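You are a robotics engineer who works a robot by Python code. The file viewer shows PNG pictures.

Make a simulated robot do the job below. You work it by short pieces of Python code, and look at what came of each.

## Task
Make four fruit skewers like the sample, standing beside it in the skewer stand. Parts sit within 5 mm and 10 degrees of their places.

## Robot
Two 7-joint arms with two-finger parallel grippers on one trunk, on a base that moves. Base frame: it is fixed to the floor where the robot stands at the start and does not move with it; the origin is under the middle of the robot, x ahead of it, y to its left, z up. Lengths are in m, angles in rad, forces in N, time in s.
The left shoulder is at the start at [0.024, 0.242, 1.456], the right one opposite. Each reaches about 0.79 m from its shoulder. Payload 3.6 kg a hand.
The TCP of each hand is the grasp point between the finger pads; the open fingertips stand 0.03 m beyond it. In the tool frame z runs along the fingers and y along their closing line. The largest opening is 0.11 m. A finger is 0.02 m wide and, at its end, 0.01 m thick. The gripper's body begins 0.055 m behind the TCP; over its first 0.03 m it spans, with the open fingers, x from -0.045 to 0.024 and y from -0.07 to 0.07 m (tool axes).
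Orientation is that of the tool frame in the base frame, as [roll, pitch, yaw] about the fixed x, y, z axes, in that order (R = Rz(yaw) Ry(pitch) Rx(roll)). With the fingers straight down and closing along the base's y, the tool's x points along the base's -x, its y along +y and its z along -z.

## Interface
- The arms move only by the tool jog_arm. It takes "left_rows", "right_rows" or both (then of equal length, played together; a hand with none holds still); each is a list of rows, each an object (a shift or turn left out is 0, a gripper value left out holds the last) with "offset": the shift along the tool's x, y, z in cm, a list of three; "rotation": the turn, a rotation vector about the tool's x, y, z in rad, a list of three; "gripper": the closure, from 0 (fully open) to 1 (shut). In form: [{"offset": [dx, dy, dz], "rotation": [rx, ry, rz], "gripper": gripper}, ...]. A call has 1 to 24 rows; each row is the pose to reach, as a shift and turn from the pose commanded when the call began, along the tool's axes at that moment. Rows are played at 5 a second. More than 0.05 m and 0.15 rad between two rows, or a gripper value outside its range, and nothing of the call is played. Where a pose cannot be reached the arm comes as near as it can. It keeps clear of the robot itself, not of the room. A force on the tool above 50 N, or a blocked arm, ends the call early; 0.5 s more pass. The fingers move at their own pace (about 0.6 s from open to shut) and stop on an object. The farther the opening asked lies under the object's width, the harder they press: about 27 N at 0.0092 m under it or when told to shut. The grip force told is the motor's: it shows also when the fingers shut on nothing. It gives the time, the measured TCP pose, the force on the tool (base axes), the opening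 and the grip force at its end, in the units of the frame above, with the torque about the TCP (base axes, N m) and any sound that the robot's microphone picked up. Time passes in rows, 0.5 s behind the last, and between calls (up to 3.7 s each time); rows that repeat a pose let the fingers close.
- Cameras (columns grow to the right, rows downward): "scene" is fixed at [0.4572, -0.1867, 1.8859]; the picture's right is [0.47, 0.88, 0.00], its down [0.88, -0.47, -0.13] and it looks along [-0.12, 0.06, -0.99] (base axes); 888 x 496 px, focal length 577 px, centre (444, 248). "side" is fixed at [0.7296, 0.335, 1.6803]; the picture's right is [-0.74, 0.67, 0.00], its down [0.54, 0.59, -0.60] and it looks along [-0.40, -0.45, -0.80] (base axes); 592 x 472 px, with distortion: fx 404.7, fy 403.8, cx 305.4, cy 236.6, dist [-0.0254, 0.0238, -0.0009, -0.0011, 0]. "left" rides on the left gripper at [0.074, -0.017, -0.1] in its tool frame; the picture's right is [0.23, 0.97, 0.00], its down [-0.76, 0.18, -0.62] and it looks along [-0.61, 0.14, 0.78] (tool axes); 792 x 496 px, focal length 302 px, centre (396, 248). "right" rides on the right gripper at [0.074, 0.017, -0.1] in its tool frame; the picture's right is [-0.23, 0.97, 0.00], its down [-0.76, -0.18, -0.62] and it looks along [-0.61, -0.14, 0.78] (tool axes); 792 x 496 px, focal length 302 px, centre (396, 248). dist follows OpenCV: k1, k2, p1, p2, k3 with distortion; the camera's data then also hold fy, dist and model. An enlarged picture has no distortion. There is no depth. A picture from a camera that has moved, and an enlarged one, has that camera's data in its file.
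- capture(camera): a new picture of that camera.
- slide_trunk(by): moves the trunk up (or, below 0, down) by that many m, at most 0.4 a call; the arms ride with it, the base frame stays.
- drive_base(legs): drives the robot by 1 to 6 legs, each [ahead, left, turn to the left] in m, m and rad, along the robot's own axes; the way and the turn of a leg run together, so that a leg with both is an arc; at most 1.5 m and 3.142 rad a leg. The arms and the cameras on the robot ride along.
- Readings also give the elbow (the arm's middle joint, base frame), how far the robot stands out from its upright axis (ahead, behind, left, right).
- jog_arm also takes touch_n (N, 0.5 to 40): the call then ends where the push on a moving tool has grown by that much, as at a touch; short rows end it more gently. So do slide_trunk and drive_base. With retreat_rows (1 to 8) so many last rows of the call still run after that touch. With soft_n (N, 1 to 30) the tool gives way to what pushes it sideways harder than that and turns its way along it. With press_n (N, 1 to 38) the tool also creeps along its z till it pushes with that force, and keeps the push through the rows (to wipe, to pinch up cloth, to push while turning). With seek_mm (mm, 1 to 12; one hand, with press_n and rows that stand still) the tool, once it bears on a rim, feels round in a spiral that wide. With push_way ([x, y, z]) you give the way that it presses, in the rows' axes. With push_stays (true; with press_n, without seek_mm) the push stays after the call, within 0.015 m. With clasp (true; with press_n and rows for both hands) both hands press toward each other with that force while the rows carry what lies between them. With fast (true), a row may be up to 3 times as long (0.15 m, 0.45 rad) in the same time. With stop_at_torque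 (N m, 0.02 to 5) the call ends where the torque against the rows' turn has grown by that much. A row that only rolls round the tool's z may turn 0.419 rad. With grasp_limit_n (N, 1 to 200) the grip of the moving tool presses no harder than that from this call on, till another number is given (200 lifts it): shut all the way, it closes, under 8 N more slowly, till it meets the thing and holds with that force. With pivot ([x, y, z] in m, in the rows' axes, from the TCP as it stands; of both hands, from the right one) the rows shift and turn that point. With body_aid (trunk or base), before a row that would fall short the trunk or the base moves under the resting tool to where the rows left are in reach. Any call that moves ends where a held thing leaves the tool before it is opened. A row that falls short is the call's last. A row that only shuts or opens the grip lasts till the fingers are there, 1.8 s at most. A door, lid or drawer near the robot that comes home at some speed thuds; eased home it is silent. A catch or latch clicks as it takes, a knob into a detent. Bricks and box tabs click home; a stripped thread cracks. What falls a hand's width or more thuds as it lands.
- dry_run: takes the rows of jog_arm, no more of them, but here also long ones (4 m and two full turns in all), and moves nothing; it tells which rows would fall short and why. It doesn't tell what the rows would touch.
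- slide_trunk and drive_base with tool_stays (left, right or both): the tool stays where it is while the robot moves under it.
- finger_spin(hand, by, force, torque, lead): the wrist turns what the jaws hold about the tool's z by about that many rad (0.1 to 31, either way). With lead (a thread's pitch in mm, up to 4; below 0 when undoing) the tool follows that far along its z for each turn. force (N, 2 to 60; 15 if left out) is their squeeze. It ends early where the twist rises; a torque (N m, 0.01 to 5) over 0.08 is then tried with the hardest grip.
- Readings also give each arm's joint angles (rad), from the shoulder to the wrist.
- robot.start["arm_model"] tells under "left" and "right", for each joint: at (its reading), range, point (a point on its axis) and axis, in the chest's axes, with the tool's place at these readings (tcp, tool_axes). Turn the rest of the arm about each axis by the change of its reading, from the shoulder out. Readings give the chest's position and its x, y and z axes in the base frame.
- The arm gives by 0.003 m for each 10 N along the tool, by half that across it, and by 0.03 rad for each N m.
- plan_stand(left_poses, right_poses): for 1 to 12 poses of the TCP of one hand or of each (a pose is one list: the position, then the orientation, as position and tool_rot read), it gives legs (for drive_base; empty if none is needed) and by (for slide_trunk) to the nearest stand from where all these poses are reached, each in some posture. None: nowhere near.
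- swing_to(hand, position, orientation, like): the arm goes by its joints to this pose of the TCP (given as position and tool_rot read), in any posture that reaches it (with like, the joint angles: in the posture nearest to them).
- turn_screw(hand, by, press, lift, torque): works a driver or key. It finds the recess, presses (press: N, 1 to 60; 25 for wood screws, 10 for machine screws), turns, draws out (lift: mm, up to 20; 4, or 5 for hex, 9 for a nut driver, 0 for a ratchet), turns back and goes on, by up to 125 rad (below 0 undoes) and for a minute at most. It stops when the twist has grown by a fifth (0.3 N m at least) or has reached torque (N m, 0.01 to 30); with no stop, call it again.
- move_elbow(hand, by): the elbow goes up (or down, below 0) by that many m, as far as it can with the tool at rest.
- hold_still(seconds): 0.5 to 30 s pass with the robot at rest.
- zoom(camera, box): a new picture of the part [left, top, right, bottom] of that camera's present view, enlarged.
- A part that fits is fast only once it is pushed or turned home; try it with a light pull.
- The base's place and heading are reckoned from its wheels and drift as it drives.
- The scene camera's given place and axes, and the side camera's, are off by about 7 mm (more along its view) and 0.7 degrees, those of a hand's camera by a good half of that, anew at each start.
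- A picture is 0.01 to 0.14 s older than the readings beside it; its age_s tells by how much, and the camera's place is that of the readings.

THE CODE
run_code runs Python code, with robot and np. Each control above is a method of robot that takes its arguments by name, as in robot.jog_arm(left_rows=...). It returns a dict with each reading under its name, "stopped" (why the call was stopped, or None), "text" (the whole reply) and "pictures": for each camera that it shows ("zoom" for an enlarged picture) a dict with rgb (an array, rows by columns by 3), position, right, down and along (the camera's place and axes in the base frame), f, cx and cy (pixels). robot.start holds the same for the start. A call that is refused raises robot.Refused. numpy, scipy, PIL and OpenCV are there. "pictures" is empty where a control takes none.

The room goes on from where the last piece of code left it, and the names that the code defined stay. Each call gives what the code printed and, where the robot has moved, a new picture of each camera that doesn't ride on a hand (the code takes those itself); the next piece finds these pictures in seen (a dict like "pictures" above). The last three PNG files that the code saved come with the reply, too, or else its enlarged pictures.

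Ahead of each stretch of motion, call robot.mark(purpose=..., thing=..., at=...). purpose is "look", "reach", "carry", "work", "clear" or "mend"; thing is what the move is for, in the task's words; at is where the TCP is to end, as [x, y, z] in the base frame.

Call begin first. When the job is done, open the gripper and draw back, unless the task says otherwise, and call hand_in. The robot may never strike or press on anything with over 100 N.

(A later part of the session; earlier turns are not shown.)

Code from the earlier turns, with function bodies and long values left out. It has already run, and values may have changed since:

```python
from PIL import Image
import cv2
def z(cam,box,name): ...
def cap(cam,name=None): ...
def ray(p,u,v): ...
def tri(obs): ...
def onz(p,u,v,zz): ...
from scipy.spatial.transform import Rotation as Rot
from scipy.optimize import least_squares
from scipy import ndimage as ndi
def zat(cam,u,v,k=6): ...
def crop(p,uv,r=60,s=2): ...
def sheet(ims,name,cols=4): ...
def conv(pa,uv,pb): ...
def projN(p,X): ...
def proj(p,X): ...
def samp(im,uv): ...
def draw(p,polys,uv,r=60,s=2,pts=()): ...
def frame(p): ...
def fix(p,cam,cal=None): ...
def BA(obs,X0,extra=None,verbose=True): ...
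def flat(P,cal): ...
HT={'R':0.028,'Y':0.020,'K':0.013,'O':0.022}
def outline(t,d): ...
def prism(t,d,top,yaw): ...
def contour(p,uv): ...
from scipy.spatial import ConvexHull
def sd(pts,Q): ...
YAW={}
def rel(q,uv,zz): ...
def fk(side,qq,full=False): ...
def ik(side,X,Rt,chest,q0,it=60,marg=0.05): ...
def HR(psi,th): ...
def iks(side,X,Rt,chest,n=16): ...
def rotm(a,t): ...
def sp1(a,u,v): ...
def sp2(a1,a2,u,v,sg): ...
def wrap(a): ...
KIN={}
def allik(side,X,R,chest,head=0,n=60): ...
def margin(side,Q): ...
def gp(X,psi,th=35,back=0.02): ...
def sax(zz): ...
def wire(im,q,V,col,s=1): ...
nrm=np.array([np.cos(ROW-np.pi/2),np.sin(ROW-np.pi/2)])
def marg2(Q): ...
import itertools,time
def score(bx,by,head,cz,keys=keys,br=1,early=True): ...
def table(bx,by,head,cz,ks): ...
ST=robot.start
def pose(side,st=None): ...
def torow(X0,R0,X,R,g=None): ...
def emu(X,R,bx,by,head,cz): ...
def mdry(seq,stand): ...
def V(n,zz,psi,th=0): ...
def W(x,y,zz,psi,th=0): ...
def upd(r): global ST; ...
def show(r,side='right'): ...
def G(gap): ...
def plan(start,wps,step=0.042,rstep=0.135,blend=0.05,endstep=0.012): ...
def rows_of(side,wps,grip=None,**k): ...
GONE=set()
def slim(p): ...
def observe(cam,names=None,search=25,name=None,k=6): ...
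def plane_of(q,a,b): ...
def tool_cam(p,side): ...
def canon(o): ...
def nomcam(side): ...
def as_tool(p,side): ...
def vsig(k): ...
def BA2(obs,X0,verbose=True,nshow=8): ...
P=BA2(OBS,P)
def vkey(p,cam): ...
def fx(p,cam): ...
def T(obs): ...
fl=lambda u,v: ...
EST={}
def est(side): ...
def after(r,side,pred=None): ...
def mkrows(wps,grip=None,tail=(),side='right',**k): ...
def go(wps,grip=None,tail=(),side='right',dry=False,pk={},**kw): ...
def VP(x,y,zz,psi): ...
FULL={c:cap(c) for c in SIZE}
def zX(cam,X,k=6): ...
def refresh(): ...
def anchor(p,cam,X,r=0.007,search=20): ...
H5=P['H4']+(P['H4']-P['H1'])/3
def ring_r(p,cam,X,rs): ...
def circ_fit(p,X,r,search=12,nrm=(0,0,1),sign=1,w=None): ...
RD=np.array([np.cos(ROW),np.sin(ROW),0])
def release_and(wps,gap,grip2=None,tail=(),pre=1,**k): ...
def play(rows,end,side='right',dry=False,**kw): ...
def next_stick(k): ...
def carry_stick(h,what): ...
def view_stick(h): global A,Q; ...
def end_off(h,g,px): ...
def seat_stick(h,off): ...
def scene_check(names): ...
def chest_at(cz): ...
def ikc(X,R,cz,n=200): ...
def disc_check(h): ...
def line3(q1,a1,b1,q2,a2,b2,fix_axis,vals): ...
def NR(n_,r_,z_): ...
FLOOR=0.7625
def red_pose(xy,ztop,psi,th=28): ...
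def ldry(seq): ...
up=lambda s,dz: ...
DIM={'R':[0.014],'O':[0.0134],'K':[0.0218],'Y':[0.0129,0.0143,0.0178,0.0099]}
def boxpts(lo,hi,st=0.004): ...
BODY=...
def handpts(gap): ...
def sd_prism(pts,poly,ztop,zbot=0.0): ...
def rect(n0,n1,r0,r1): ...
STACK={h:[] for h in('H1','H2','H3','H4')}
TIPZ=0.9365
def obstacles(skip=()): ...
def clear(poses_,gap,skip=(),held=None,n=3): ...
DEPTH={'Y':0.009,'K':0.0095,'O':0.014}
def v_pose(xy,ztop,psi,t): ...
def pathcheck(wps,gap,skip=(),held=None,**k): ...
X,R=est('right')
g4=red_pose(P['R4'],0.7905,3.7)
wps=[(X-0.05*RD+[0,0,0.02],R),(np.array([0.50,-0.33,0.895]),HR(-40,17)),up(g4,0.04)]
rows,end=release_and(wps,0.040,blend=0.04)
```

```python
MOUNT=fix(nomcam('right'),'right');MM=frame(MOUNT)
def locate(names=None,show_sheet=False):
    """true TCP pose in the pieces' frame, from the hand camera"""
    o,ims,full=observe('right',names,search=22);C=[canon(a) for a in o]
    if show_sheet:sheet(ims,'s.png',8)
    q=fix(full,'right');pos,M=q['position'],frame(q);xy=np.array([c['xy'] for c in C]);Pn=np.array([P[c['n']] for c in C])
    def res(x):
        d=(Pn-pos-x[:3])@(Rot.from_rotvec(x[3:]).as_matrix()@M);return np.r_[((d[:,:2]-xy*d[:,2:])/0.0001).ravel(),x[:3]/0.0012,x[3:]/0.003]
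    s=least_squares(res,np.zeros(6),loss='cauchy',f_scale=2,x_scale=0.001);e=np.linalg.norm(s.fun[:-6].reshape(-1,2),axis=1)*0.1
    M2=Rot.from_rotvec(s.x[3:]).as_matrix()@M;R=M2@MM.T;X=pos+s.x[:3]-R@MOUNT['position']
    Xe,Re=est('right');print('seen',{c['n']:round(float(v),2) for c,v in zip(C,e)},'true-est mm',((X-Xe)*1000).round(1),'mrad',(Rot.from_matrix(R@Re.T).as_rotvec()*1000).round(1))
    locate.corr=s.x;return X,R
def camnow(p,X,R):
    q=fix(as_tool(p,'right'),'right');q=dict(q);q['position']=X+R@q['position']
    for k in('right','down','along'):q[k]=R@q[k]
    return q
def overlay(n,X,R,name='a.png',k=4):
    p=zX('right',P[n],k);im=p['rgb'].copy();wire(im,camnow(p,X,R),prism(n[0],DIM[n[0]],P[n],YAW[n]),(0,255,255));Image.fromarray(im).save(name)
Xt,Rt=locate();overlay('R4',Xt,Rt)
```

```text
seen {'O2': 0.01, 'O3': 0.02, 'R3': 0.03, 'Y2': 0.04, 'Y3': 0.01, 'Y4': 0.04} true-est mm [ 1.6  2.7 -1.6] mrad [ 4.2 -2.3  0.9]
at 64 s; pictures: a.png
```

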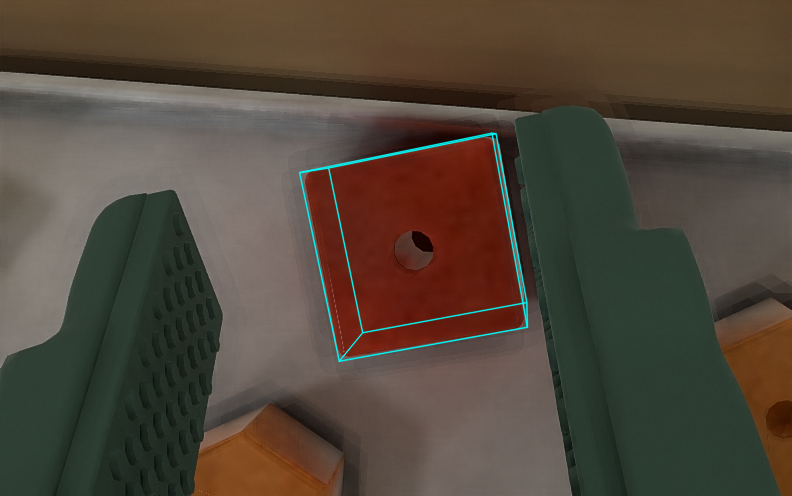

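```python
EST['right']=(Xt,Rt)
def after(r,side,pred=None):
    upd(r);X,R=pose(side)
    if pred is not None and not r.get('stopped') and np.linalg.norm(pred[0]-X)<0.007:
        w=0.0 if np.linalg.norm(pred[0]-est(side)[0])<0.14 else 0.35
        X=pred[0]+w*(X-pred[0]);R=Rot.from_rotvec(w*Rot.from_matrix(R@pred[1].T).as_rotvec()).as_matrix()@pred[1]
    EST[side]=(X,R)
r=go([(g4[0]+[0,0,0.015],g4[1]),g4],grip=G(0.038),tail=[1.0,1.0],pk=dict(step=0.016,blend=0.005,endstep=0.008),grasp_limit_n=10)
refresh();Xt,Rt=locate([n for n in P if n!='R4']);overlay('R4',Xt,Rt)
```

```text
t 67.0 stop: None X [ 0.5349 -0.4533  0.8062] psi 3.88 zax [ 0.4651  0.0328 -0.8847] F [-0.6, 0.8, 1.8] gap 0.0272 grip 8.0 q [-0.981, 1.662, -0.01, 1.473, 0.433, -0.086, -1.543] elb [0.3006, -0.4653, 1.2234] chest 1.2384
["right joints allow a turn about the tool's z of: [5.061, -3.491]"]
seen {'O2': 0.01, 'Y3': 0.02} true-est mm [-0.5  0.1  1.3] mrad [0.5 0.4 1.5]
at 67 s; pictures: scene, side, a.png
```

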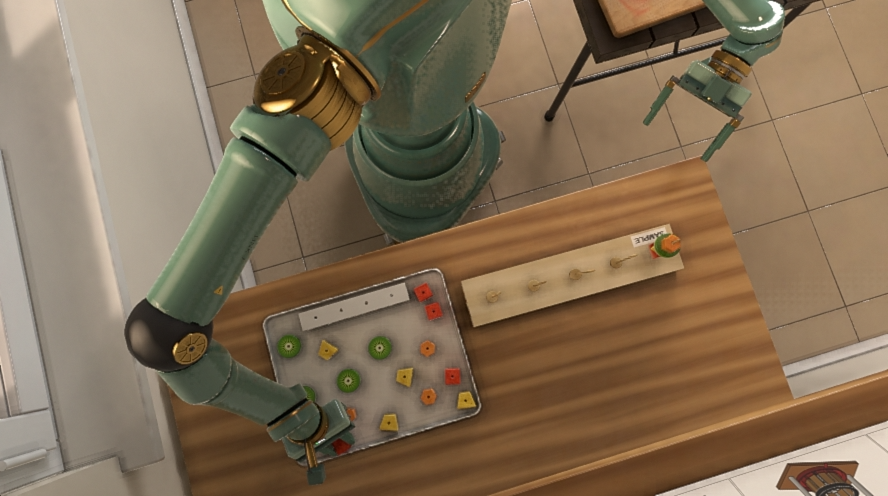

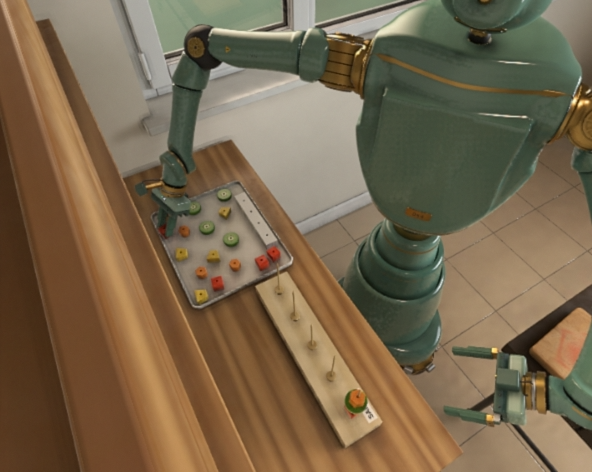

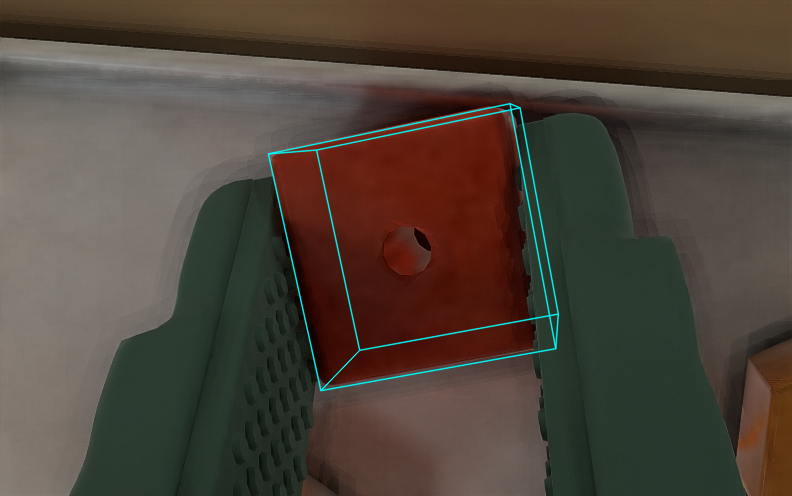

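```python
GONE.add('R4');HELD=dict(t='R',top=Rt.T@(P['R4']-Xt),ax=Rt.T@[0,0,1.]);print(HELD)
print(ST['chest position'],ST['chest axes'],chest_at(1.2384))
def emu2(s,cz):
    p2,R2=chest_at(cz);p1=np.array(ST['chest position']);R1=np.array(ST['chest axes']).T;return p1+R1@R2.T@(s[0]-p2),R1@R2.T@s[1]
X,R=est('right')
seq=[(X+[0,0,0.066],R),(np.array([0.51,-0.33,0.94]),HR(-3,28)),red_pose(P['H1'],0.985,-13),red_pose(P['H1'],0.841,-13),red_pose(P['H1'],0.985,-13),red_pose(P['H4'],0.985,-13),red_pose(P['H4'],0.841,-13)]
print('raised',ldry([emu2(s,1.305) for s in seq]));print('as is',ldry(seq))
```

```text
{'t': 'R', 'top': array([0.0024, 0.0002, 0.0185]), 'ax': array([ 0.4692, -0.0005, -0.8831])}
[0.0145, 0.0104, 1.2384] [[0.9012, 0.4203, -0.1055], [-0.4226, 0.9063, 0.0], [0.0957, 0.0446, 0.9944]] (array([0.01  , 0.0085, 1.2384]), array([[ 0.9021, -0.4232,  0.0843],
       [ 0.4214,  0.906 ,  0.0394],
       [-0.0931,  0.    ,  0.9957]]))
raised right hand would fall short: row 1, 4, 5, 6, 7 (row 1: joint 1 at its end (1 is at the shoulder); short by 0.007 m and 0.017 rad; another posture of the arm reaches the last pose; with body_aid the ro
as is every row is in reach
at 67 s; pictures: scene, side
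```

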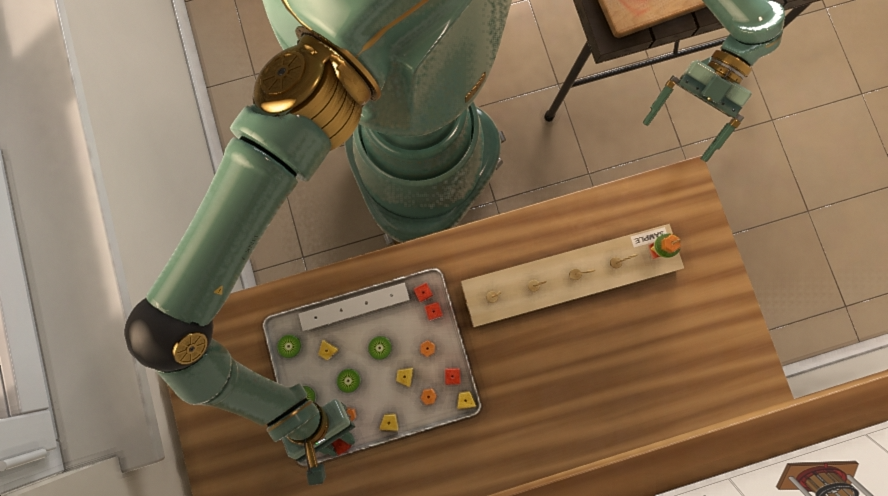

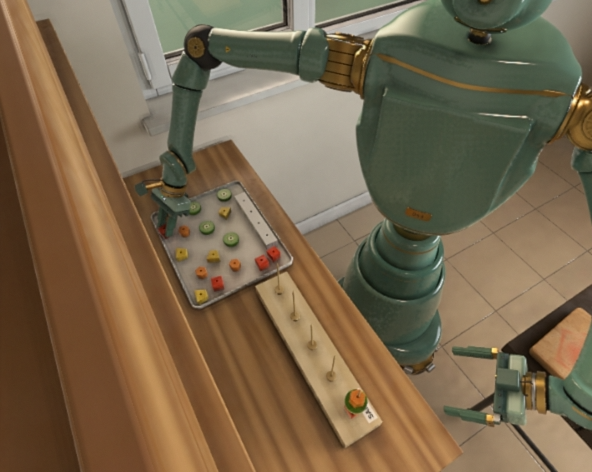

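```python
def grad_img(p):
    g=ndi.gaussian_filter(np.log(p['rgb'].astype(float)+20),(0.8,0.8,0));return g
def stick_sil(q,h,tip,smin,smax=0.0):
    piv=P[h]-[0,0,0.012];ax=tip-piv;ax/=np.linalg.norm(ax);s=np.linspace(smax+0.0015,smin,26);r=np.minimum(0.002,0.0004+0.0016*s/0.011)
    C=tip-np.outer(s,ax);w=np.cross(ax,C-q['position']);w/=np.linalg.norm(w,axis=1)[:,None]
    U1=projN(q,C+w*r[:,None]);U2=projN(q,C-w*r[:,None]);N=U1-U2;N/=np.linalg.norm(N,axis=1)[:,None];return U1,U2,N
def left_anchor(p,h):
    best=None
    for k in(h,):
        q=dict(fx(p,'left'));p2=zX('left',P[k]);q2=fx(p2,'left');c,s,E=circ_fit(q2,P[k],0.0073,30);d=(c-proj(q2,P[k]))*p['f']/p2['f']
    q['cx']+=d[0];q['cy']+=d[1];return q,s
TIP={}
def fit_tip(h,cams=('scene','side','left'),extra=(),name=None,verbose=True):
    top=0.813+sum(HT[t] for t in STACK[h]);smin=min(0.06,TIPZ-top-0.004);g0=np.r_[P[h][:2],TIPZ];V_=[]
    for c in cams:
        p=zX(c,g0-[0,0,0.02]);q=left_anchor(p,h)[0] if c=='left' else fx(p,c);V_.append((c,q,grad_img(p),p))
    V_+=[('right',q,grad_img(q),q) for q in extra]
    def sc(x,V_=V_):
        out=[]
        for c,q,g,p in V_:
            U1,U2,N=stick_sil(q,h,np.r_[x[:2],TIPZ],smin);w=max(1.0,0.0003*q['f']/np.linalg.norm(g0-q['position']))
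            e=np.sqrt(np.linalg.norm(samp(g,U1+w*N)-samp(g,U1-w*N),axis=1))+np.sqrt(np.linalg.norm(samp(g,U2+w*N)-samp(g,U2-w*N),axis=1));out.append(e.mean())
        return np.array(out)
    x=g0[:2].copy()
    for st,n in((0.0005,0.008),(0.0001,0.0006)):
        gx=np.arange(-n,n+1e-9,st);C=x+np.stack(np.meshgrid(gx,gx),-1).reshape(-1,2);S_=np.array([sc(c) for c in C]);x=C[S_.sum(1).argmax()];bs=S_[S_.sum(1).argmax()]
    tip=np.r_[x,TIPZ];TIP[h]=tip;ims=[]
    for c,q,g,p in V_:
        U1,U2,N=stick_sil(q,h,tip,smin);u=proj(q,tip);ims.append(draw(p,[U1,U2],u,50,2,[u]))
    if verbose:print(h,'tip-socket mm',((tip-P[h])[:2]*1000).round(1),bs.round(2))
    if name:sheet(ims,name,len(ims))
    return tip,ims
ims=[]
for h in('H1','H2','H3','H4'):ims+=fit_tip(h)[1]
sheet(ims,'s.png',6)
```

```text
H1 tip-socket mm [1.9 5.6] [0.68 1.19 1.11]
H2 tip-socket mm [3.9 0.8] [0.88 1.19 0.93]
H3 tip-socket mm [8.  2.3] [0.82 1.   0.95]
H4 tip-socket mm [ 0.7 -0.4] [0.86 0.86 1.09]
at 67 s; pictures: s.png
```

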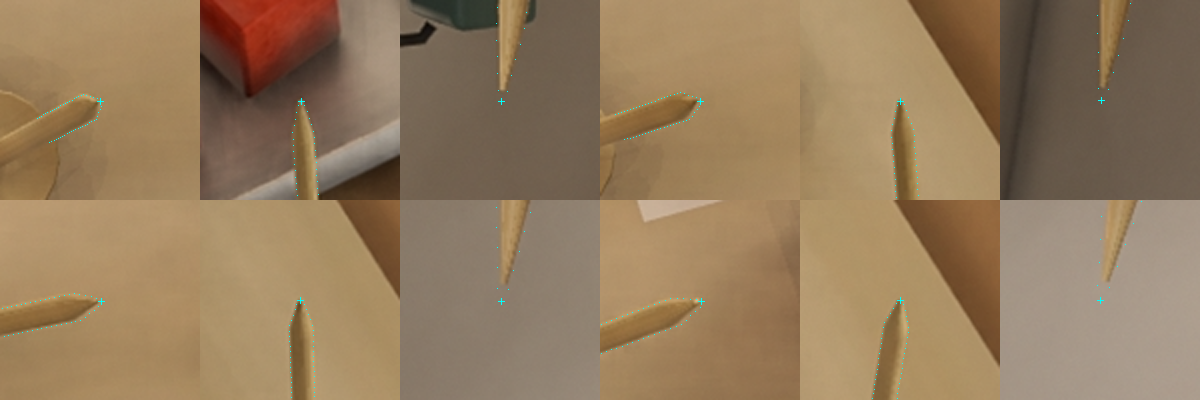

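```python
TIPZ=0.935
def fit_tip(h,cams=('scene','side','left'),name=None,verbose=True):
    top=0.813+sum(HT[t] for t in STACK[h]);smin=min(0.05,TIPZ-top-0.004);g0=np.r_[P[h][:2],TIPZ];V_=[]
    for c in cams:
        p=zX(c,g0-[0,0,0.02]);q=left_anchor(p,h)[0] if c=='left' else fx(p,c);V_.append((c,q,grad_img(p),p))
    def sc(x):
        out=[]
        for c,q,g,p in V_:
            U1,U2,N=stick_sil(q,h,np.r_[x[:2],TIPZ],smin);w=max(1.0,0.0003*q['f']/np.linalg.norm(g0-q['position']))
            e=np.sqrt(np.linalg.norm(samp(g,U1+w*N)-samp(g,U1-w*N),axis=1))+np.sqrt(np.linalg.norm(samp(g,U2+w*N)-samp(g,U2-w*N),axis=1));out.append(e.mean()*(0.6 if c=='left' else 1))
        return np.array(out)
    x=g0[:2].copy()
    for st,n in((0.0005,0.0105),(0.0001,0.0006)):
        gx=np.arange(-n,n+1e-9,st);C=x+np.stack(np.meshgrid(gx,gx),-1).reshape(-1,2);C=C[np.linalg.norm(C-g0[:2],axis=1)<0.0112];S_=np.array([sc(c) for c in C]);x=C[S_.sum(1).argmax()];bs=S_[S_.sum(1).argmax()]
    tip=np.r_[x,TIPZ];TIP[h]=tip;ims=[]
    for c,q,g,p in V_:
        U1,U2,N=stick_sil(q,h,tip,smin);u=proj(q,tip);ims.append(draw(p,[U1,U2],u,50,2,[u]))
    if verbose:print(h,'tip-socket mm',((tip-P[h])[:2]*1000).round(1),bs.round(2))
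    if name:sheet(ims,name,len(ims))
    return tip,ims
for h in('H1','H2','H3','H4'):fit_tip(h)
def held_pose(bottom,psi,th):
    """hand pose that puts the lower mouth of the held piece's hole at `bottom`"""
    R=HR(psi,th);b=HELD['top']-HT[HELD['t']]*HELD['ax'];return np.array(bottom)-R@b,R
def heldpts():
    t=HELD['t'];a=HELD['ax'];u=np.cross(a,[0,1,0]);u/=np.linalg.norm(u);v=np.cross(a,u);rr={'R':0.02,'Y':0.022,'K':0.022,'O':0.0155}[t]
    return np.array([HELD['top']-a*hh+rr*(np.cos(f)*u+np.sin(f)*v) for hh in(0,HT[t]) for f in np.radians(30*np.arange(12))]+[HELD['top']-a*HT[t]])
N3=np.r_[nrm,0];X,R=est('right')
hov=held_pose(TIP['H2']+0.024*N3+[0,0,0.014],-12.8,28)
wps=[(X+[0,0,0.06],R,0.03),(np.array([0.515,-0.27,0.955]),HR(-5,28)),(hov[0]-0.07*RD+0.012*N3+[0,0,0.006],HR(-11,28)),hov]
print(pathcheck(wps,0.028,['floor','rimF'],heldpts(),blend=0.04))
rows,end=mkrows(wps,blend=0.04);X0,R0=est('right')
test=[torow(X0,R0,*s) for s in(held_pose(np.r_[P['H2'][:2],0.813],-12.8,28),held_pose(np.r_[P['H4'][:2],0.813],-12.8,28))]
print(len(rows),robot.dry_run(right_rows=rows+test)['text'])
```

```text
H1 tip-socket mm [1.9 5.4] [0.74 1.24 0.72]
H2 tip-socket mm [3.9 0.7] [0.97 1.22 0.59]
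H3 tip-socket mm [8.  2.1] [0.88 1.03 0.6 ]
H4 tip-socket mm [ 0.7 -0.5] [0.91 0.85 0.68]
(15, [('stickH2', 14.0, 14), ('O3', 19.9, 0), ('O4', 23.0, 0)])
15 every row is in reach
at 67 s; pictures: scene, side, 443_zoom.png, 444_zoom.png, 445_zoom.png
```

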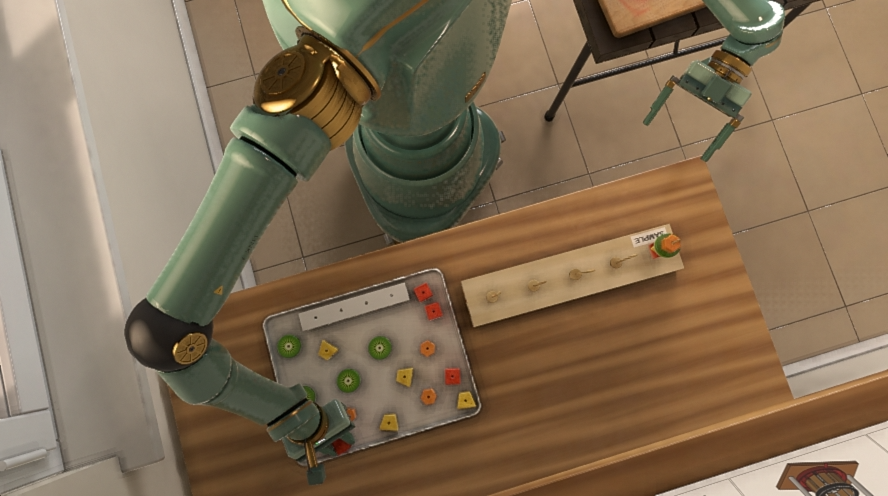

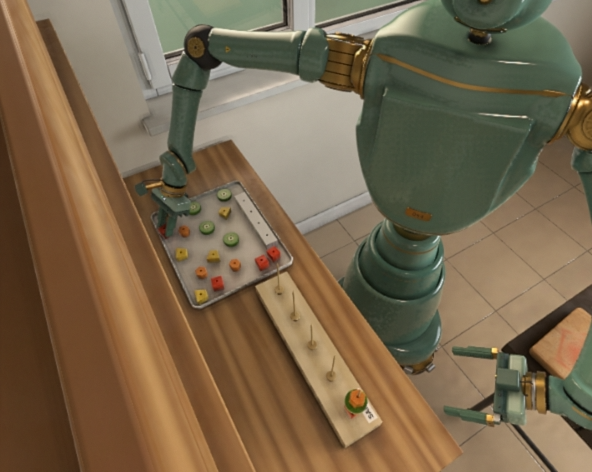

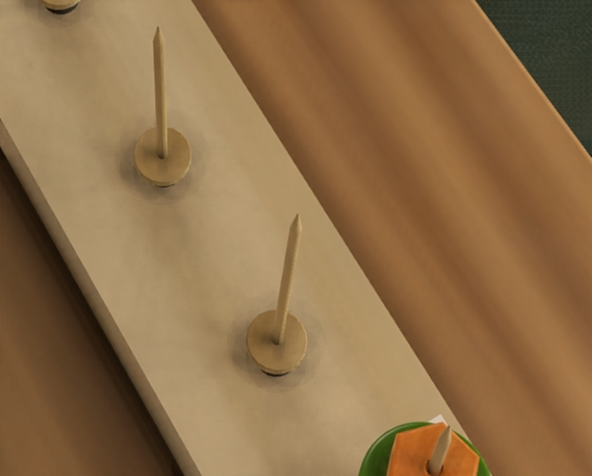

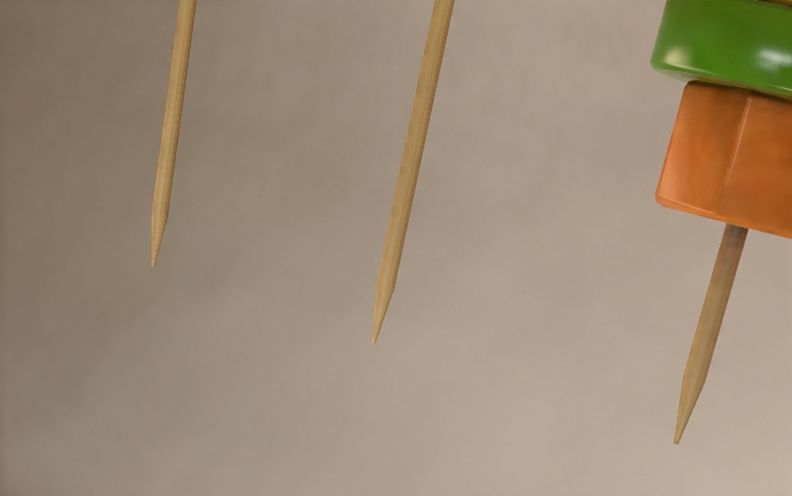

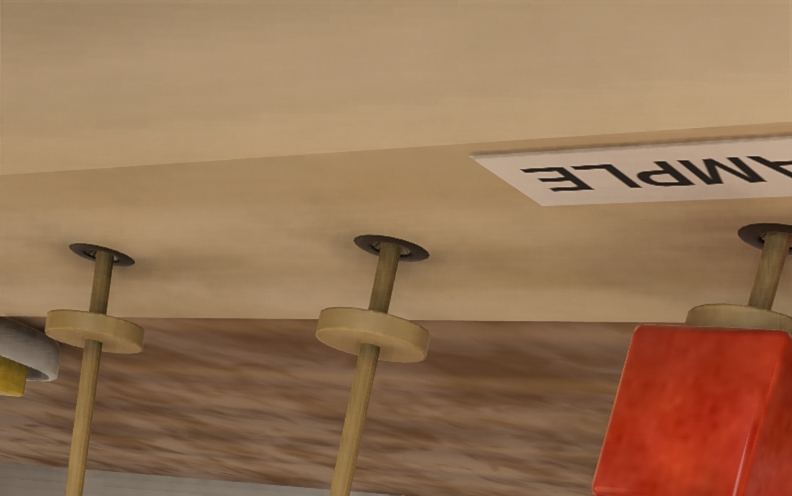

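```python
seat=held_pose(np.r_[P['H2'][:2],0.813],-12.8,28)
robot.mark(purpose='carry',thing='red piece onto the skewer',at=list(map(float,seat[0])))
r=play(rows,end)
```

```text
t 70.7 stop: None X [ 0.4751 -0.001   0.9907] psi -12.71 zax [ 0.4597 -0.1049 -0.8819] F [-0.7, 0.3, -0.9] gap 0.0272 grip 8.0 q [-1.143, 2.569, 0.899, 2.122, 1.592, -1.562, -0.389] elb [0.4346, -0.2243, 1.3127] chest 1.2421
at 71 s; pictures: scene, side
```

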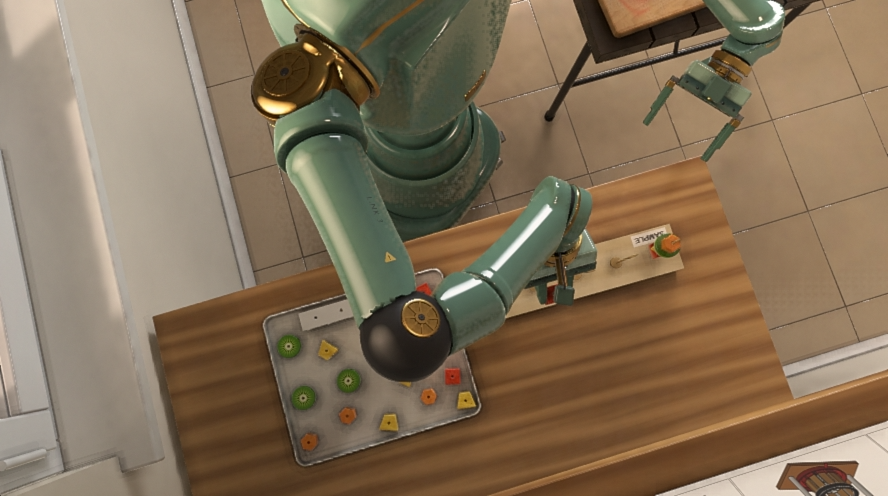

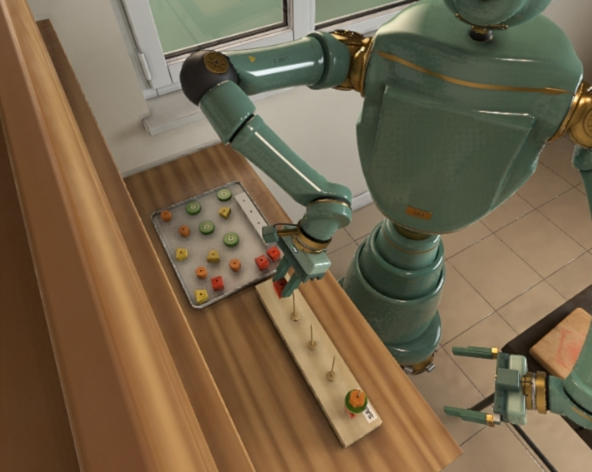

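```python
def hover_look(h,k=4):
    global HV
    refresh();X,R=est('right');top=X+R@HELD['top'];HV={}
    p=zX('right',top,4);q=camnow(p,X,R);c,s,E=circ_fit(q,top,0.0029,22);o,d=ray(q,*c);ax=R@HELD['ax'];top2=o+d*((top-o)@ax)/(d@ax)
    print('hole in hand moved mm',(R.T@(top2-top)*1000).round(2),'score',round(s,2),'r',round(circ_fit.r*1000,2));HV['top']=R.T@(top2-X)
    ims=[draw(p,[c+E],c,75,2)]
    pt=zX('right',TIP[h],6);qt=camnow(pt,X,R);HV['qt']=qt;u=proj(qt,TIP[h]);HV['ut']=u;U1,U2,N=stick_sil(qt,h,TIP[h],0.03);ims.append(draw(pt,[U1,U2],u,75,2,[u]))
    ps=zX('side',top2);qs_=fx(ps,'side');c2,s2,E2=circ_fit(qs_,top2,0.0029,9);HV['qs']=qs_;HV['cs']=c2;ims.append(draw(ps,[c2+E2],proj(qs_,top2),75,2,[proj(qs_,top2)]))
    print('side hole off px',(c2-proj(qs_,top2)).round(1),round(s2,2),'-> mm at that height',((onz(qs_,*c2,top2[2])-top2)*1000).round(1))
    sheet(ims,'s.png',3)
    pl=zX('left',(top2+TIP[h])/2,6);ql=left_anchor(pl,h)[0];im=pl['rgb'].copy();HV['ql']=ql
    yaw=np.arctan2(*(R@HELD.get('dir',np.array([0,1.,0])))[1::-1]);wire(im,ql,prism(HELD['t'],DIM[HELD['t']],top2,yaw),(0,255,255));cv2.drawMarker(im,tuple(np.round(proj(ql,TIP[h])).astype(int)),(0,255,255),cv2.MARKER_CROSS,7,1)
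    Image.fromarray(im[::-1,::-1]).save('a.png')
hover_look('H2')
```

```text
Traceback (most recent call last):
  File "code70", line 14, in <module>
    hover_look('H2')
    ~~~~~~~~~~^^^^^^
  File "code70", line 4, in hover_look
    p=zX('right',top,4);q=camnow(p,X,R);c,s,E=circ_fit(q,top,0.0029,22);o,d=ray(q,*c);ax=R@HELD['ax'];top2=o+d*((top-o)@ax)/(d@ax)
                                              ~~~~~~~~^^^^^^^^^^^^^^^^^
  File "code43", line 8, in circ_fit
    g=ndi.gaussian_filter(np.log(p['rgb'].astype(float).max(2)+25),0.7)[...,None]
                                 ~^^^^^^^
KeyError: 'rgb'
at 71 s; pictures: 455_zoom.png
```

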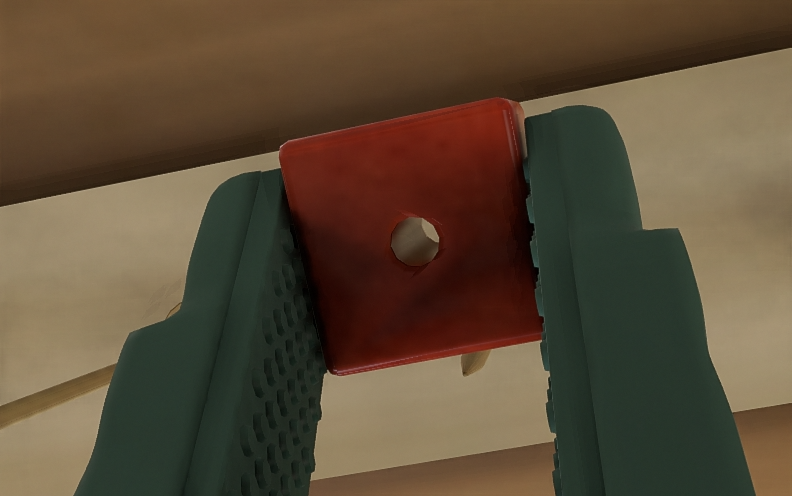

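```python
def camnow(p,X,R):
    q=dict(fix(as_tool(p,'right'),'right'));q['position']=X+R@q['position'];q['rgb']=p['rgb']
    for k in('right','down','along'):q[k]=R@q[k]
    return q
def chest_now(): 
    U,_,Vt=np.linalg.svd(np.array(ST['chest axes']).T);return np.array(ST['chest position']),U@Vt
def ikn(X,R,n=120):
    pos,Rc=chest_now();Q_,E=allik('right',Rc.T@(np.array(X)-pos),Rc.T@R,np.zeros(3),0,n);return Q_,E@Rc.T+pos
def fkn(q):
    pos,Rc=chest_now();X,R,pts,_=fk('right',q,True);return Rc@X+pos,Rc@R,Rc@pts[3]+pos
def pole_d(X,R):
    pos,Rc=chest_now();k=KIN['right'];C=pos+Rc@(k['P'][1]+[0,-0.3045,0]);return np.linalg.norm(X-0.19*R[:,2]-C)
print(np.linalg.norm(KIN['right']['P'][3]-KIN['right']['P'][1]),np.linalg.norm(KIN['right']['P'][5]-KIN['right']['P'][3]))
q0=np.array(ST['right_joint angles']);X0,R0=pose('right');out=[]
for x,y,zz in itertools.product((0.48,0.52,0.56),(-0.24,-0.19,-0.14),(0.98,1.0)):
    Q_,E=ikn([x,y,zz],R0,40)
    for qe in Q_[(Q_[:,1]<1.3)&(Q_[:,5]<0)&(Q_[:,2]<0.3)&(margin('right',Q_)>0.12)]:
        F=[fkn(q0+t*(qe-q0)) for t in np.linspace(0,1,15)];Xs=np.array([f[0] for f in F]);d=Xs[-1]-Xs[0];tt=((Xs-Xs[0])@d/(d@d)).clip(0,1);dev=np.linalg.norm(Xs-Xs[0]-np.outer(tt,d),axis=1).max()
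        rot=max(np.linalg.norm(Rot.from_matrix(f[1]@R0.T).as_rotvec()) for f in F);L=np.linalg.norm(np.diff(Xs,axis=0),axis=1).sum()
        out.append((round(L+np.linalg.norm(d)+dev+0.2*rot+3*max(0,0.975-Xs[:,2].min()),3),x,y,zz,qe.round(2),round(dev,3),round(rot,2),Xs[:,2].min().round(3),round(pole_d(Xs[-1],R0),3),Xs))
out.sort(key=lambda o:o[0])
for o in out[:8]:print(o[:-1])
print(out[0][-1].round(3))
```

```text
0.31330759646073053 0.2894769248143969
(np.float64(0.807), 0.52, -0.24, 0.98, array([-0.02,  1.29, -0.07,  2.24,  1.31, -1.78, -1.25]), np.float64(0.095), np.float64(0.29), np.float64(0.98), np.float64(0.321))
(np.float64(0.819), 0.52, -0.24, 1.0, array([-0.  ,  1.15,  0.07,  2.26,  1.41, -2.01, -1.27]), np.float64(0.09), np.float64(0.32), np.float64(0.991), np.float64(0.316))
(np.float64(0.832), 0.48, -0.24, 0.98, array([-0.16,  0.96,  0.2 ,  2.39,  1.34, -2.14, -1.28]), np.float64(0.107), np.float64(0.29), np.float64(0.98), np.float64(0.302))
(np.float64(0.862), 0.52, -0.24, 0.98, array([-0.02,  1.06,  0.07,  2.24,  1.33, -2.01, -1.33]), np.float64(0.104), np.float64(0.33), np.float64(0.98), np.float64(0.321))
(np.float64(0.874), 0.48, -0.19, 0.98, array([ 0.22,  1.18, -0.33,  2.38,  1.37, -2.08, -0.97]), np.float64(0.13), np.float64(0.4), np.float64(0.98), np.float64(0.345))
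(np.float64(0.883), 0.48, -0.19, 0.98, array([ 0.32,  1.25, -0.46,  2.38,  1.36, -1.99, -0.95]), np.float64(0.133), np.float64(0.41), np.float64(0.98), np.float64(0.345))
(np.float64(0.883), 0.48, -0.19, 0.98, array([ 0.14,  1.05, -0.2 ,  2.38,  1.38, -2.21, -1.01]), np.float64(0.132), np.float64(0.4), np.float64(0.98), np.float64(0.345))
(np.float64(0.899), 0.56, -0.24, 1.0, array([ 0.24,  1.25, -0.2 ,  2.11,  1.39, -1.84, -1.34]), np.float64(0.1), np.float64(0.37), np.float64(0.991), np.float64(0.339))
[[ 0.475 -0.002  0.991]
 [ 0.506 -0.04   1.009]
 [ 0.53  -0.078  1.026]
 [ 0.548 -0.117  1.04 ]
 [ 0.559 -0.153  1.052]
 [ 0.565 -0.187  1.059]
 [ 0.566 -0.218  1.062]
 [ 0.564 -0.243  1.061]
 [ 0.559 -0.264  1.055]
 [ 0.553 -0.277  1.046]
 [ 0.545 -0.284  1.034]
 [ 0.538 -0.284  1.02 ]
 [ 0.531 -0.276  1.006]
 [ 0.525 -0.261  0.992]
 [ 0.52  -0.24   0.98 ]]
at 71 s; pictures: none, as the robot has not moved
```

```python
Xe=np.array([0.505,-0.238,0.978]);Re=HR(-12.8,28);Q_,E=ikn(Xe,Re,200);k=(Q_[:,5]<0)&(Q_[:,2]<0.3)&(Q_[:,2]>-0.4)&(Q_[:,1]<1.4);qe=Q_[k][np.abs(Q_[k][:,1]-1.1).argmin()];print(qe,pole_d(Xe,Re))
F=[fkn(q0+t*(qe-q0))[:2] for t in np.linspace(0,1,20)];print(clear(F,0.028,held=heldpts()))
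robot.mark(purpose='mend',thing='red piece (bring the shoulder back from its joint ends)',at=list(map(float,Xe)))
r=robot.swing_to(hand='right',position=list(map(float,Xe)),orientation=[float(v) for v in Rot.from_matrix(Re).as_euler('xyz')],like=list(map(float,qe)));after(r,'right');show(r)
```

```text
[-0.0788  1.0684  0.0902  2.2955  1.3252 -2.0127 -1.2867] 0.3156989039194919
[('stickH2', 12.9, 0), ('shelf', 33.1, 9), ('stickH1', 56.3, 0)]
t 73.6 stop: None X [ 0.5046 -0.2377  0.9769] psi -13.02 zax [ 0.4546 -0.1072 -0.8842] F [0.4, -0.5, -0.3] gap 0.0272 grip 7.8 q [-0.08, 1.058, 0.103, 2.302, 1.337, -2.035, -1.283] elb [0.2513, -0.4475, 1.0843] chest 1.2414
at 74 s; pictures: scene, side
```

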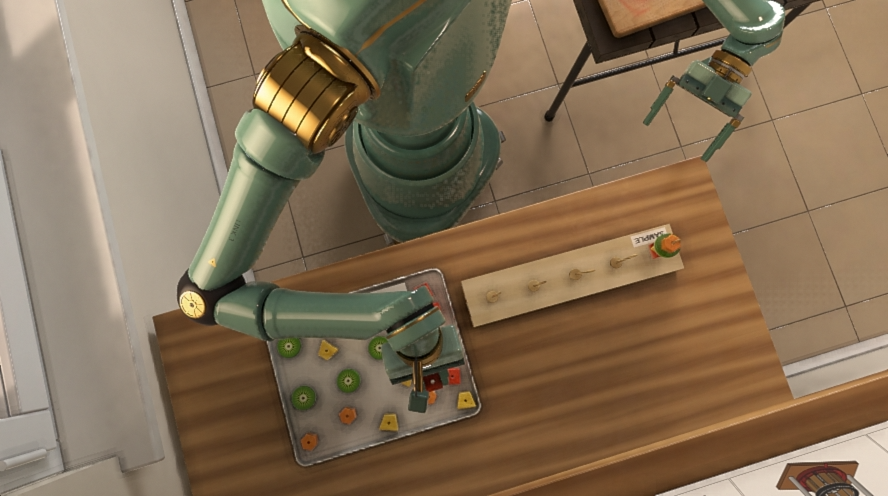

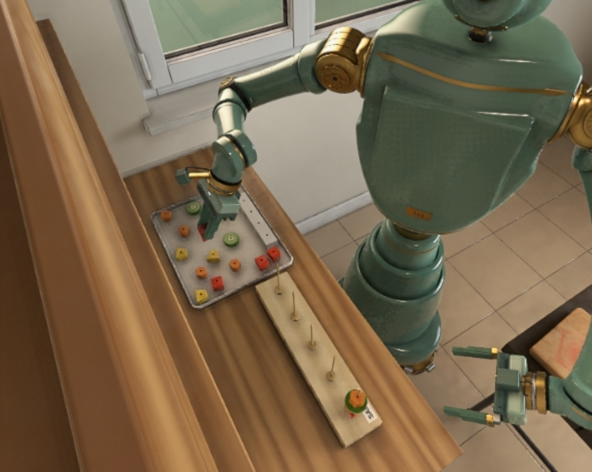

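```python
r=robot.slide_trunk(by=0.07,tool_stays='right');after(r,'right');show(r);print(ST['chest position'],ST['chest axes'])
robot.mark(purpose='carry',thing='red piece onto the skewer',at=list(map(float,seat[0])))
wps=[(hov[0]-0.09*RD+0.008*N3+[0,0,0.003],hov[1]),hov];print(pathcheck(wps,0.028,(),heldpts(),blend=0.04))
r=go(wps,pk=dict(blend=0.04))
```

```text
t 75.4 stop: None X [ 0.5047 -0.2382  0.9766] psi -12.96 zax [ 0.4551 -0.1052 -0.8842] F [-0.2, 0.8, 0.3] gap 0.0272 grip 7.6 q [-0.099, 0.913, -0.038, 2.14, 1.047, -1.841, -1.456] elb [0.2238, -0.4292, 1.1168] chest 1.3097
[0.0005, 0.004, 1.3097] [[0.9047, 0.4219, -0.0597], [-0.4226, 0.9063, 0.0], [0.0542, 0.0252, 0.9982]]
(8, [('stickH2', 14.0, 7), ('stickH1', 19.4, 4), ('stickH3', 58.8, 7)])
t 77.5 stop: None X [0.4768 0.0033 0.9914] psi -12.57 zax [ 0.46   -0.0997 -0.8823] F [0.3, 0.9, -1.0] gap 0.0272 grip 7.9 q [0.447, 0.286, -0.569, 1.957, 1.004, -2.536, -0.962] elb [0.2762, -0.2148, 1.0382] chest 1.312
["right joints allow a turn about the tool's z of: [1.745, -2.443]"]
at 78 s; pictures: scene, side
```

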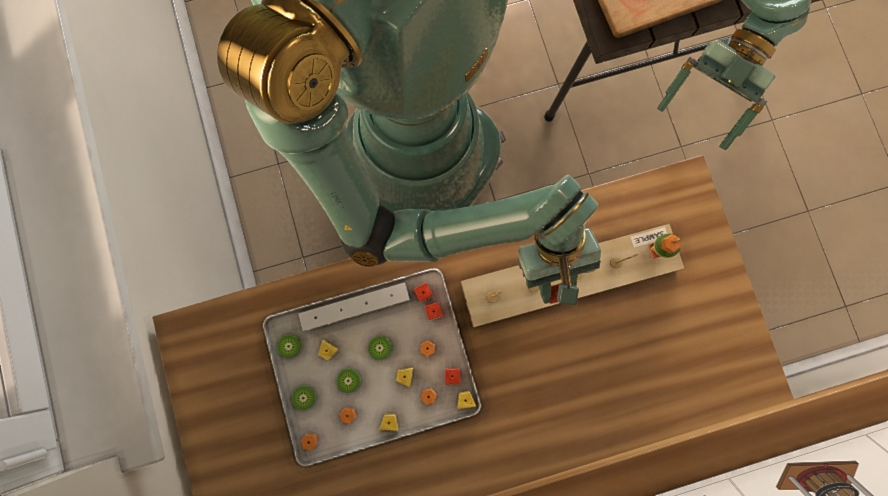

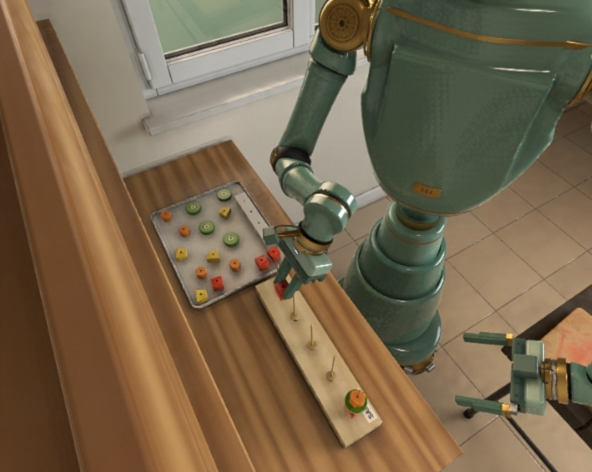

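```python
refresh();fit_tip('H2',('side','left'));hover_look('H2')
```

```text
H2 tip-socket mm [3.9 0.9] [0.8  0.64]
hole in hand moved mm [ 0.19 -0.55  0.1 ] score 0.26 r 2.82
side hole off px [3.  3.1] 0.63 -> mm at that height [0.  1.6 0. ]
at 78 s; pictures: s.png, a.png
```

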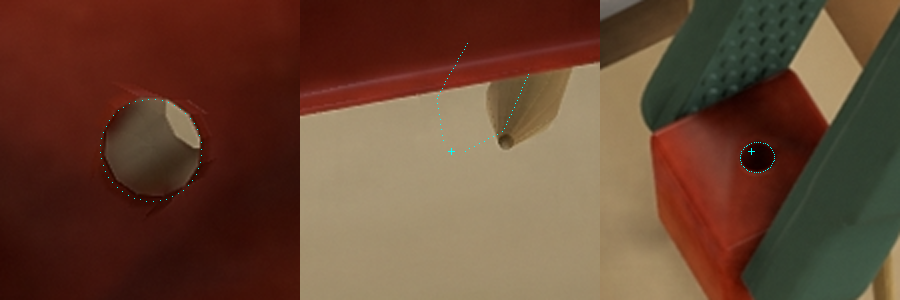

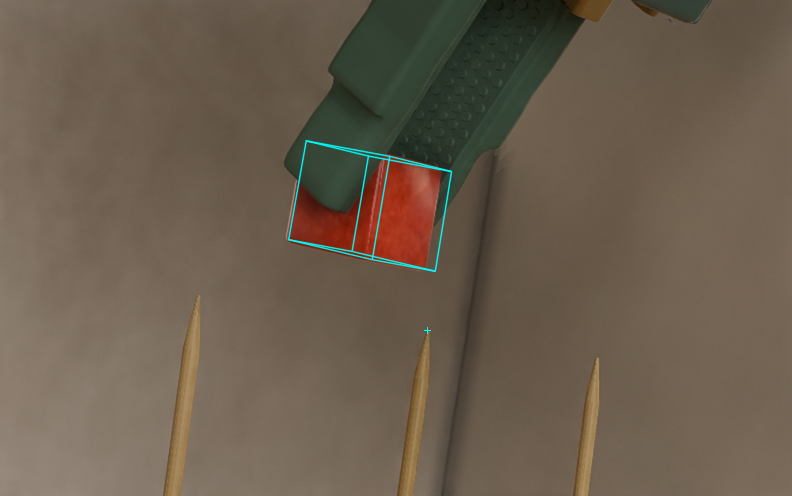

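```python
def solve_hover(h,tip_px=None,use_side=True,dz=0.0):
    """tip_px: the tip's place in the middle crop"""
    X,R=est('right');top=X+R@HV['top'];A_=[np.diag([1/0.003,1/0.003,1/0.0006])];b=[np.array([0,0,dz/0.0006])]
    if tip_px is not None:
        uv=(np.array(tip_px)-[300,0]+0.5)/2-0.5+np.round(HV['ut'])-75;o,d=ray(HV['qt'],*uv);M=np.eye(3)-np.outer(d,d);A_.append(M/0.0004);b.append(M@(TIP[h]-o)/0.0004);print('right says',((TIP[h]-onz(HV['qt'],*uv,TIPZ))*1000).round(1))
    if use_side:
        o,d=ray(HV['qs'],*HV['cs']);M=np.eye(3)-np.outer(d,d);A_.append(M/0.0005);b.append(M@(o-top)/0.0005)
    dl=np.linalg.lstsq(np.concatenate(A_),np.concatenate(b),rcond=None)[0];print('hand correction mm',(dl*1000).round(2))
    EST['right']=(X+dl,R);HELD['top']=HV['top']
def thread(h,psi,th,extra=0.0015,touch=3,stop_above=0.0):
    X,R=est('right');zs=0.8118+sum(HT[t] for t in STACK[h]);tp=TIP[h];S=P[h]
    hp=lambda xy,zz:held_pose(np.r_[xy[:2],zz],psi,th)
    b0=X+R@(HELD['top']-HT[HELD['t']]*HELD['ax']);dxy=np.linalg.norm(b0[:2]-tp[:2]);path=[]
    n1=int(np.ceil(dxy/0.0085))
    for i in range(1,n1+1):
        f=np.sin(np.pi/2*i/n1);path.append(hp(b0[:2]+f*(tp[:2]-b0[:2]),b0[2]+(TIPZ+0.007-b0[2])*(i/n1)**1.5))
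    zend=zs+stop_above-extra;zl=[TIPZ+0.003,TIPZ-0.0005,TIPZ-0.004,TIPZ-0.009];nmid=int(np.ceil((zl[-1]-zend-0.008)/0.009))
    zl+=list(np.linspace(zl[-1],zend+0.008,nmid+1)[1:])+[zend+0.004,zend+0.002,zend]
    for zz in zl:
        f=np.clip((TIPZ-0.009-zz)/0.035,0,1);f=f*f*(3-2*f);path.append(hp(tp[:2]+f*(S[:2]-tp[:2])*0.9,zz))
    rows=[torow(X,R,*s) for s in path];r=play(rows,path[-1],touch_n=touch)
    Xm=pose('right')[0];print('bottom above seat by reading mm',round((Xm[2]-hp(S,zs)[0][2])*1000,1),'rows',len(rows))
    if r['stopped']:EST['right']=((np.r_[path[-1][0][:2],Xm[2]],path[-1][1]) if Xm[2]-path[-1][0][2]<0.006 else pose('right'))
    return r
def side_view(h,name='a.png',k=3):
    refresh();p=zX('left',P[h]+[0,0,0.06],k);Image.fromarray(p['rgb'][::-1,::-1]).save(name)
solve_hover('H2',(506,142))
r=thread('H2',-12.8,28);side_view('H2',k=4)
```

```text
right says [0.7 2.7 0. ]
hand correction mm [0.56 2.36 0.45]
t 85.3 stop: stopped in row 22 (right hand): the force on the tool changed by as much as was asked; the commanded pose now lies on the row's line, as far along as the tool got X [0.4502 0.0035 0.8559] psi -12.54 zax [ 0.4602 -0.0987 -0.8823] F [0.1, -0.4, 1.1] gap 0.0272 grip 7.6 q [0.396, 0.407, -0.878, 1.702, 0.642, -1.911, -1.026] elb [0.267, -0.2495, 1.0403] chest 1.312
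bottom above seat by reading mm 0.9 rows 22
at 85 s; pictures: scene, side, a.png
```

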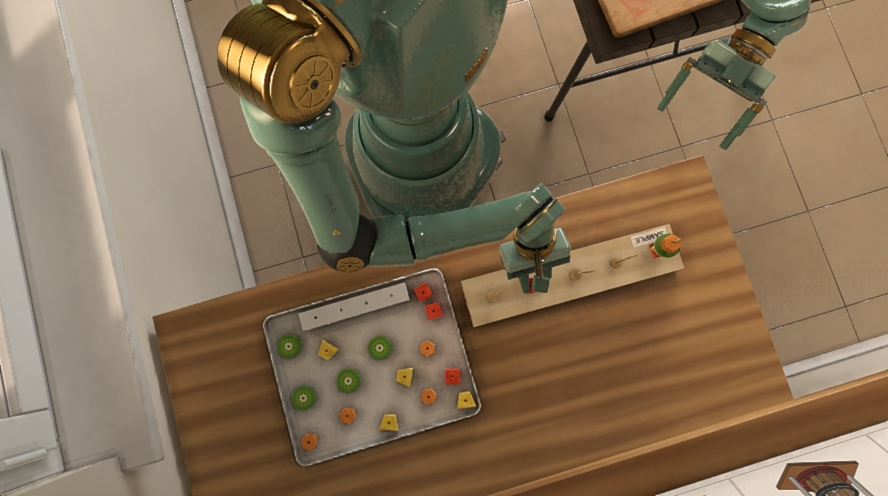

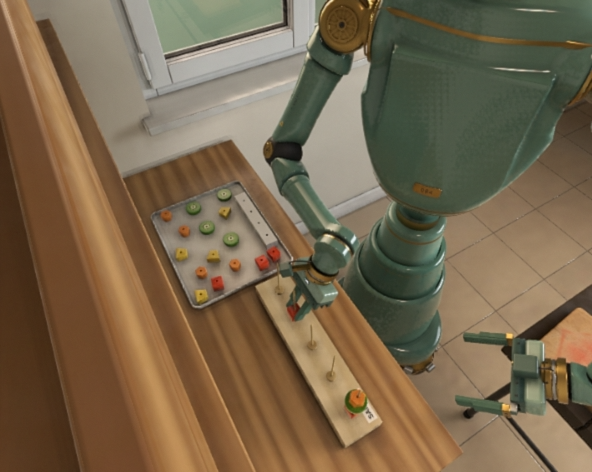

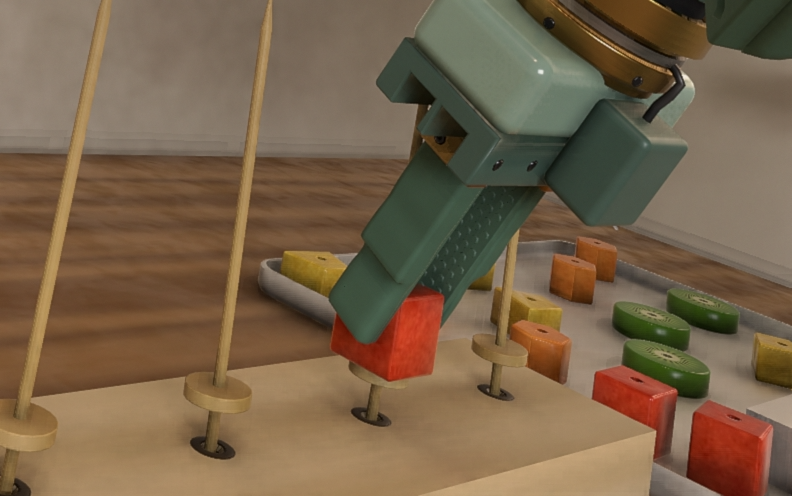

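```python
STACK['H2'].append('R');HELD=None
def report(wps,gap,skip=(),held=None,**k):
    pl=plan(est('right'),wps,**k);print('rows',len(pl),'clear',clear(pl,gap,skip,held),'pole',round(min(pole_d(p[0],p[1]) for p in pl),3))
X,R=est('right');gR=red_pose(P['R2'],0.7905,-10.7)
w1=X-0.04*N3+[0,0,0.035]
wps=[(w1,R,0.03),(gR[0]-0.022*N3+0.035*RD+[0,0,0.07],gR[1]),up(gR,0.032)]
report(wps,0.04,['fruitH2'],blend=0.025)
rows,end=release_and(wps,0.040,blend=0.025);play(rows,end,dry=True)
```

```text
rows 8 clear [('stickH2', 12.9, 0), ('stickH1', 14.7, 4), ('R2', 15.9, 7)] pole 0.446
9 rows: every row is in reach
at 85 s; pictures: scene, side
```

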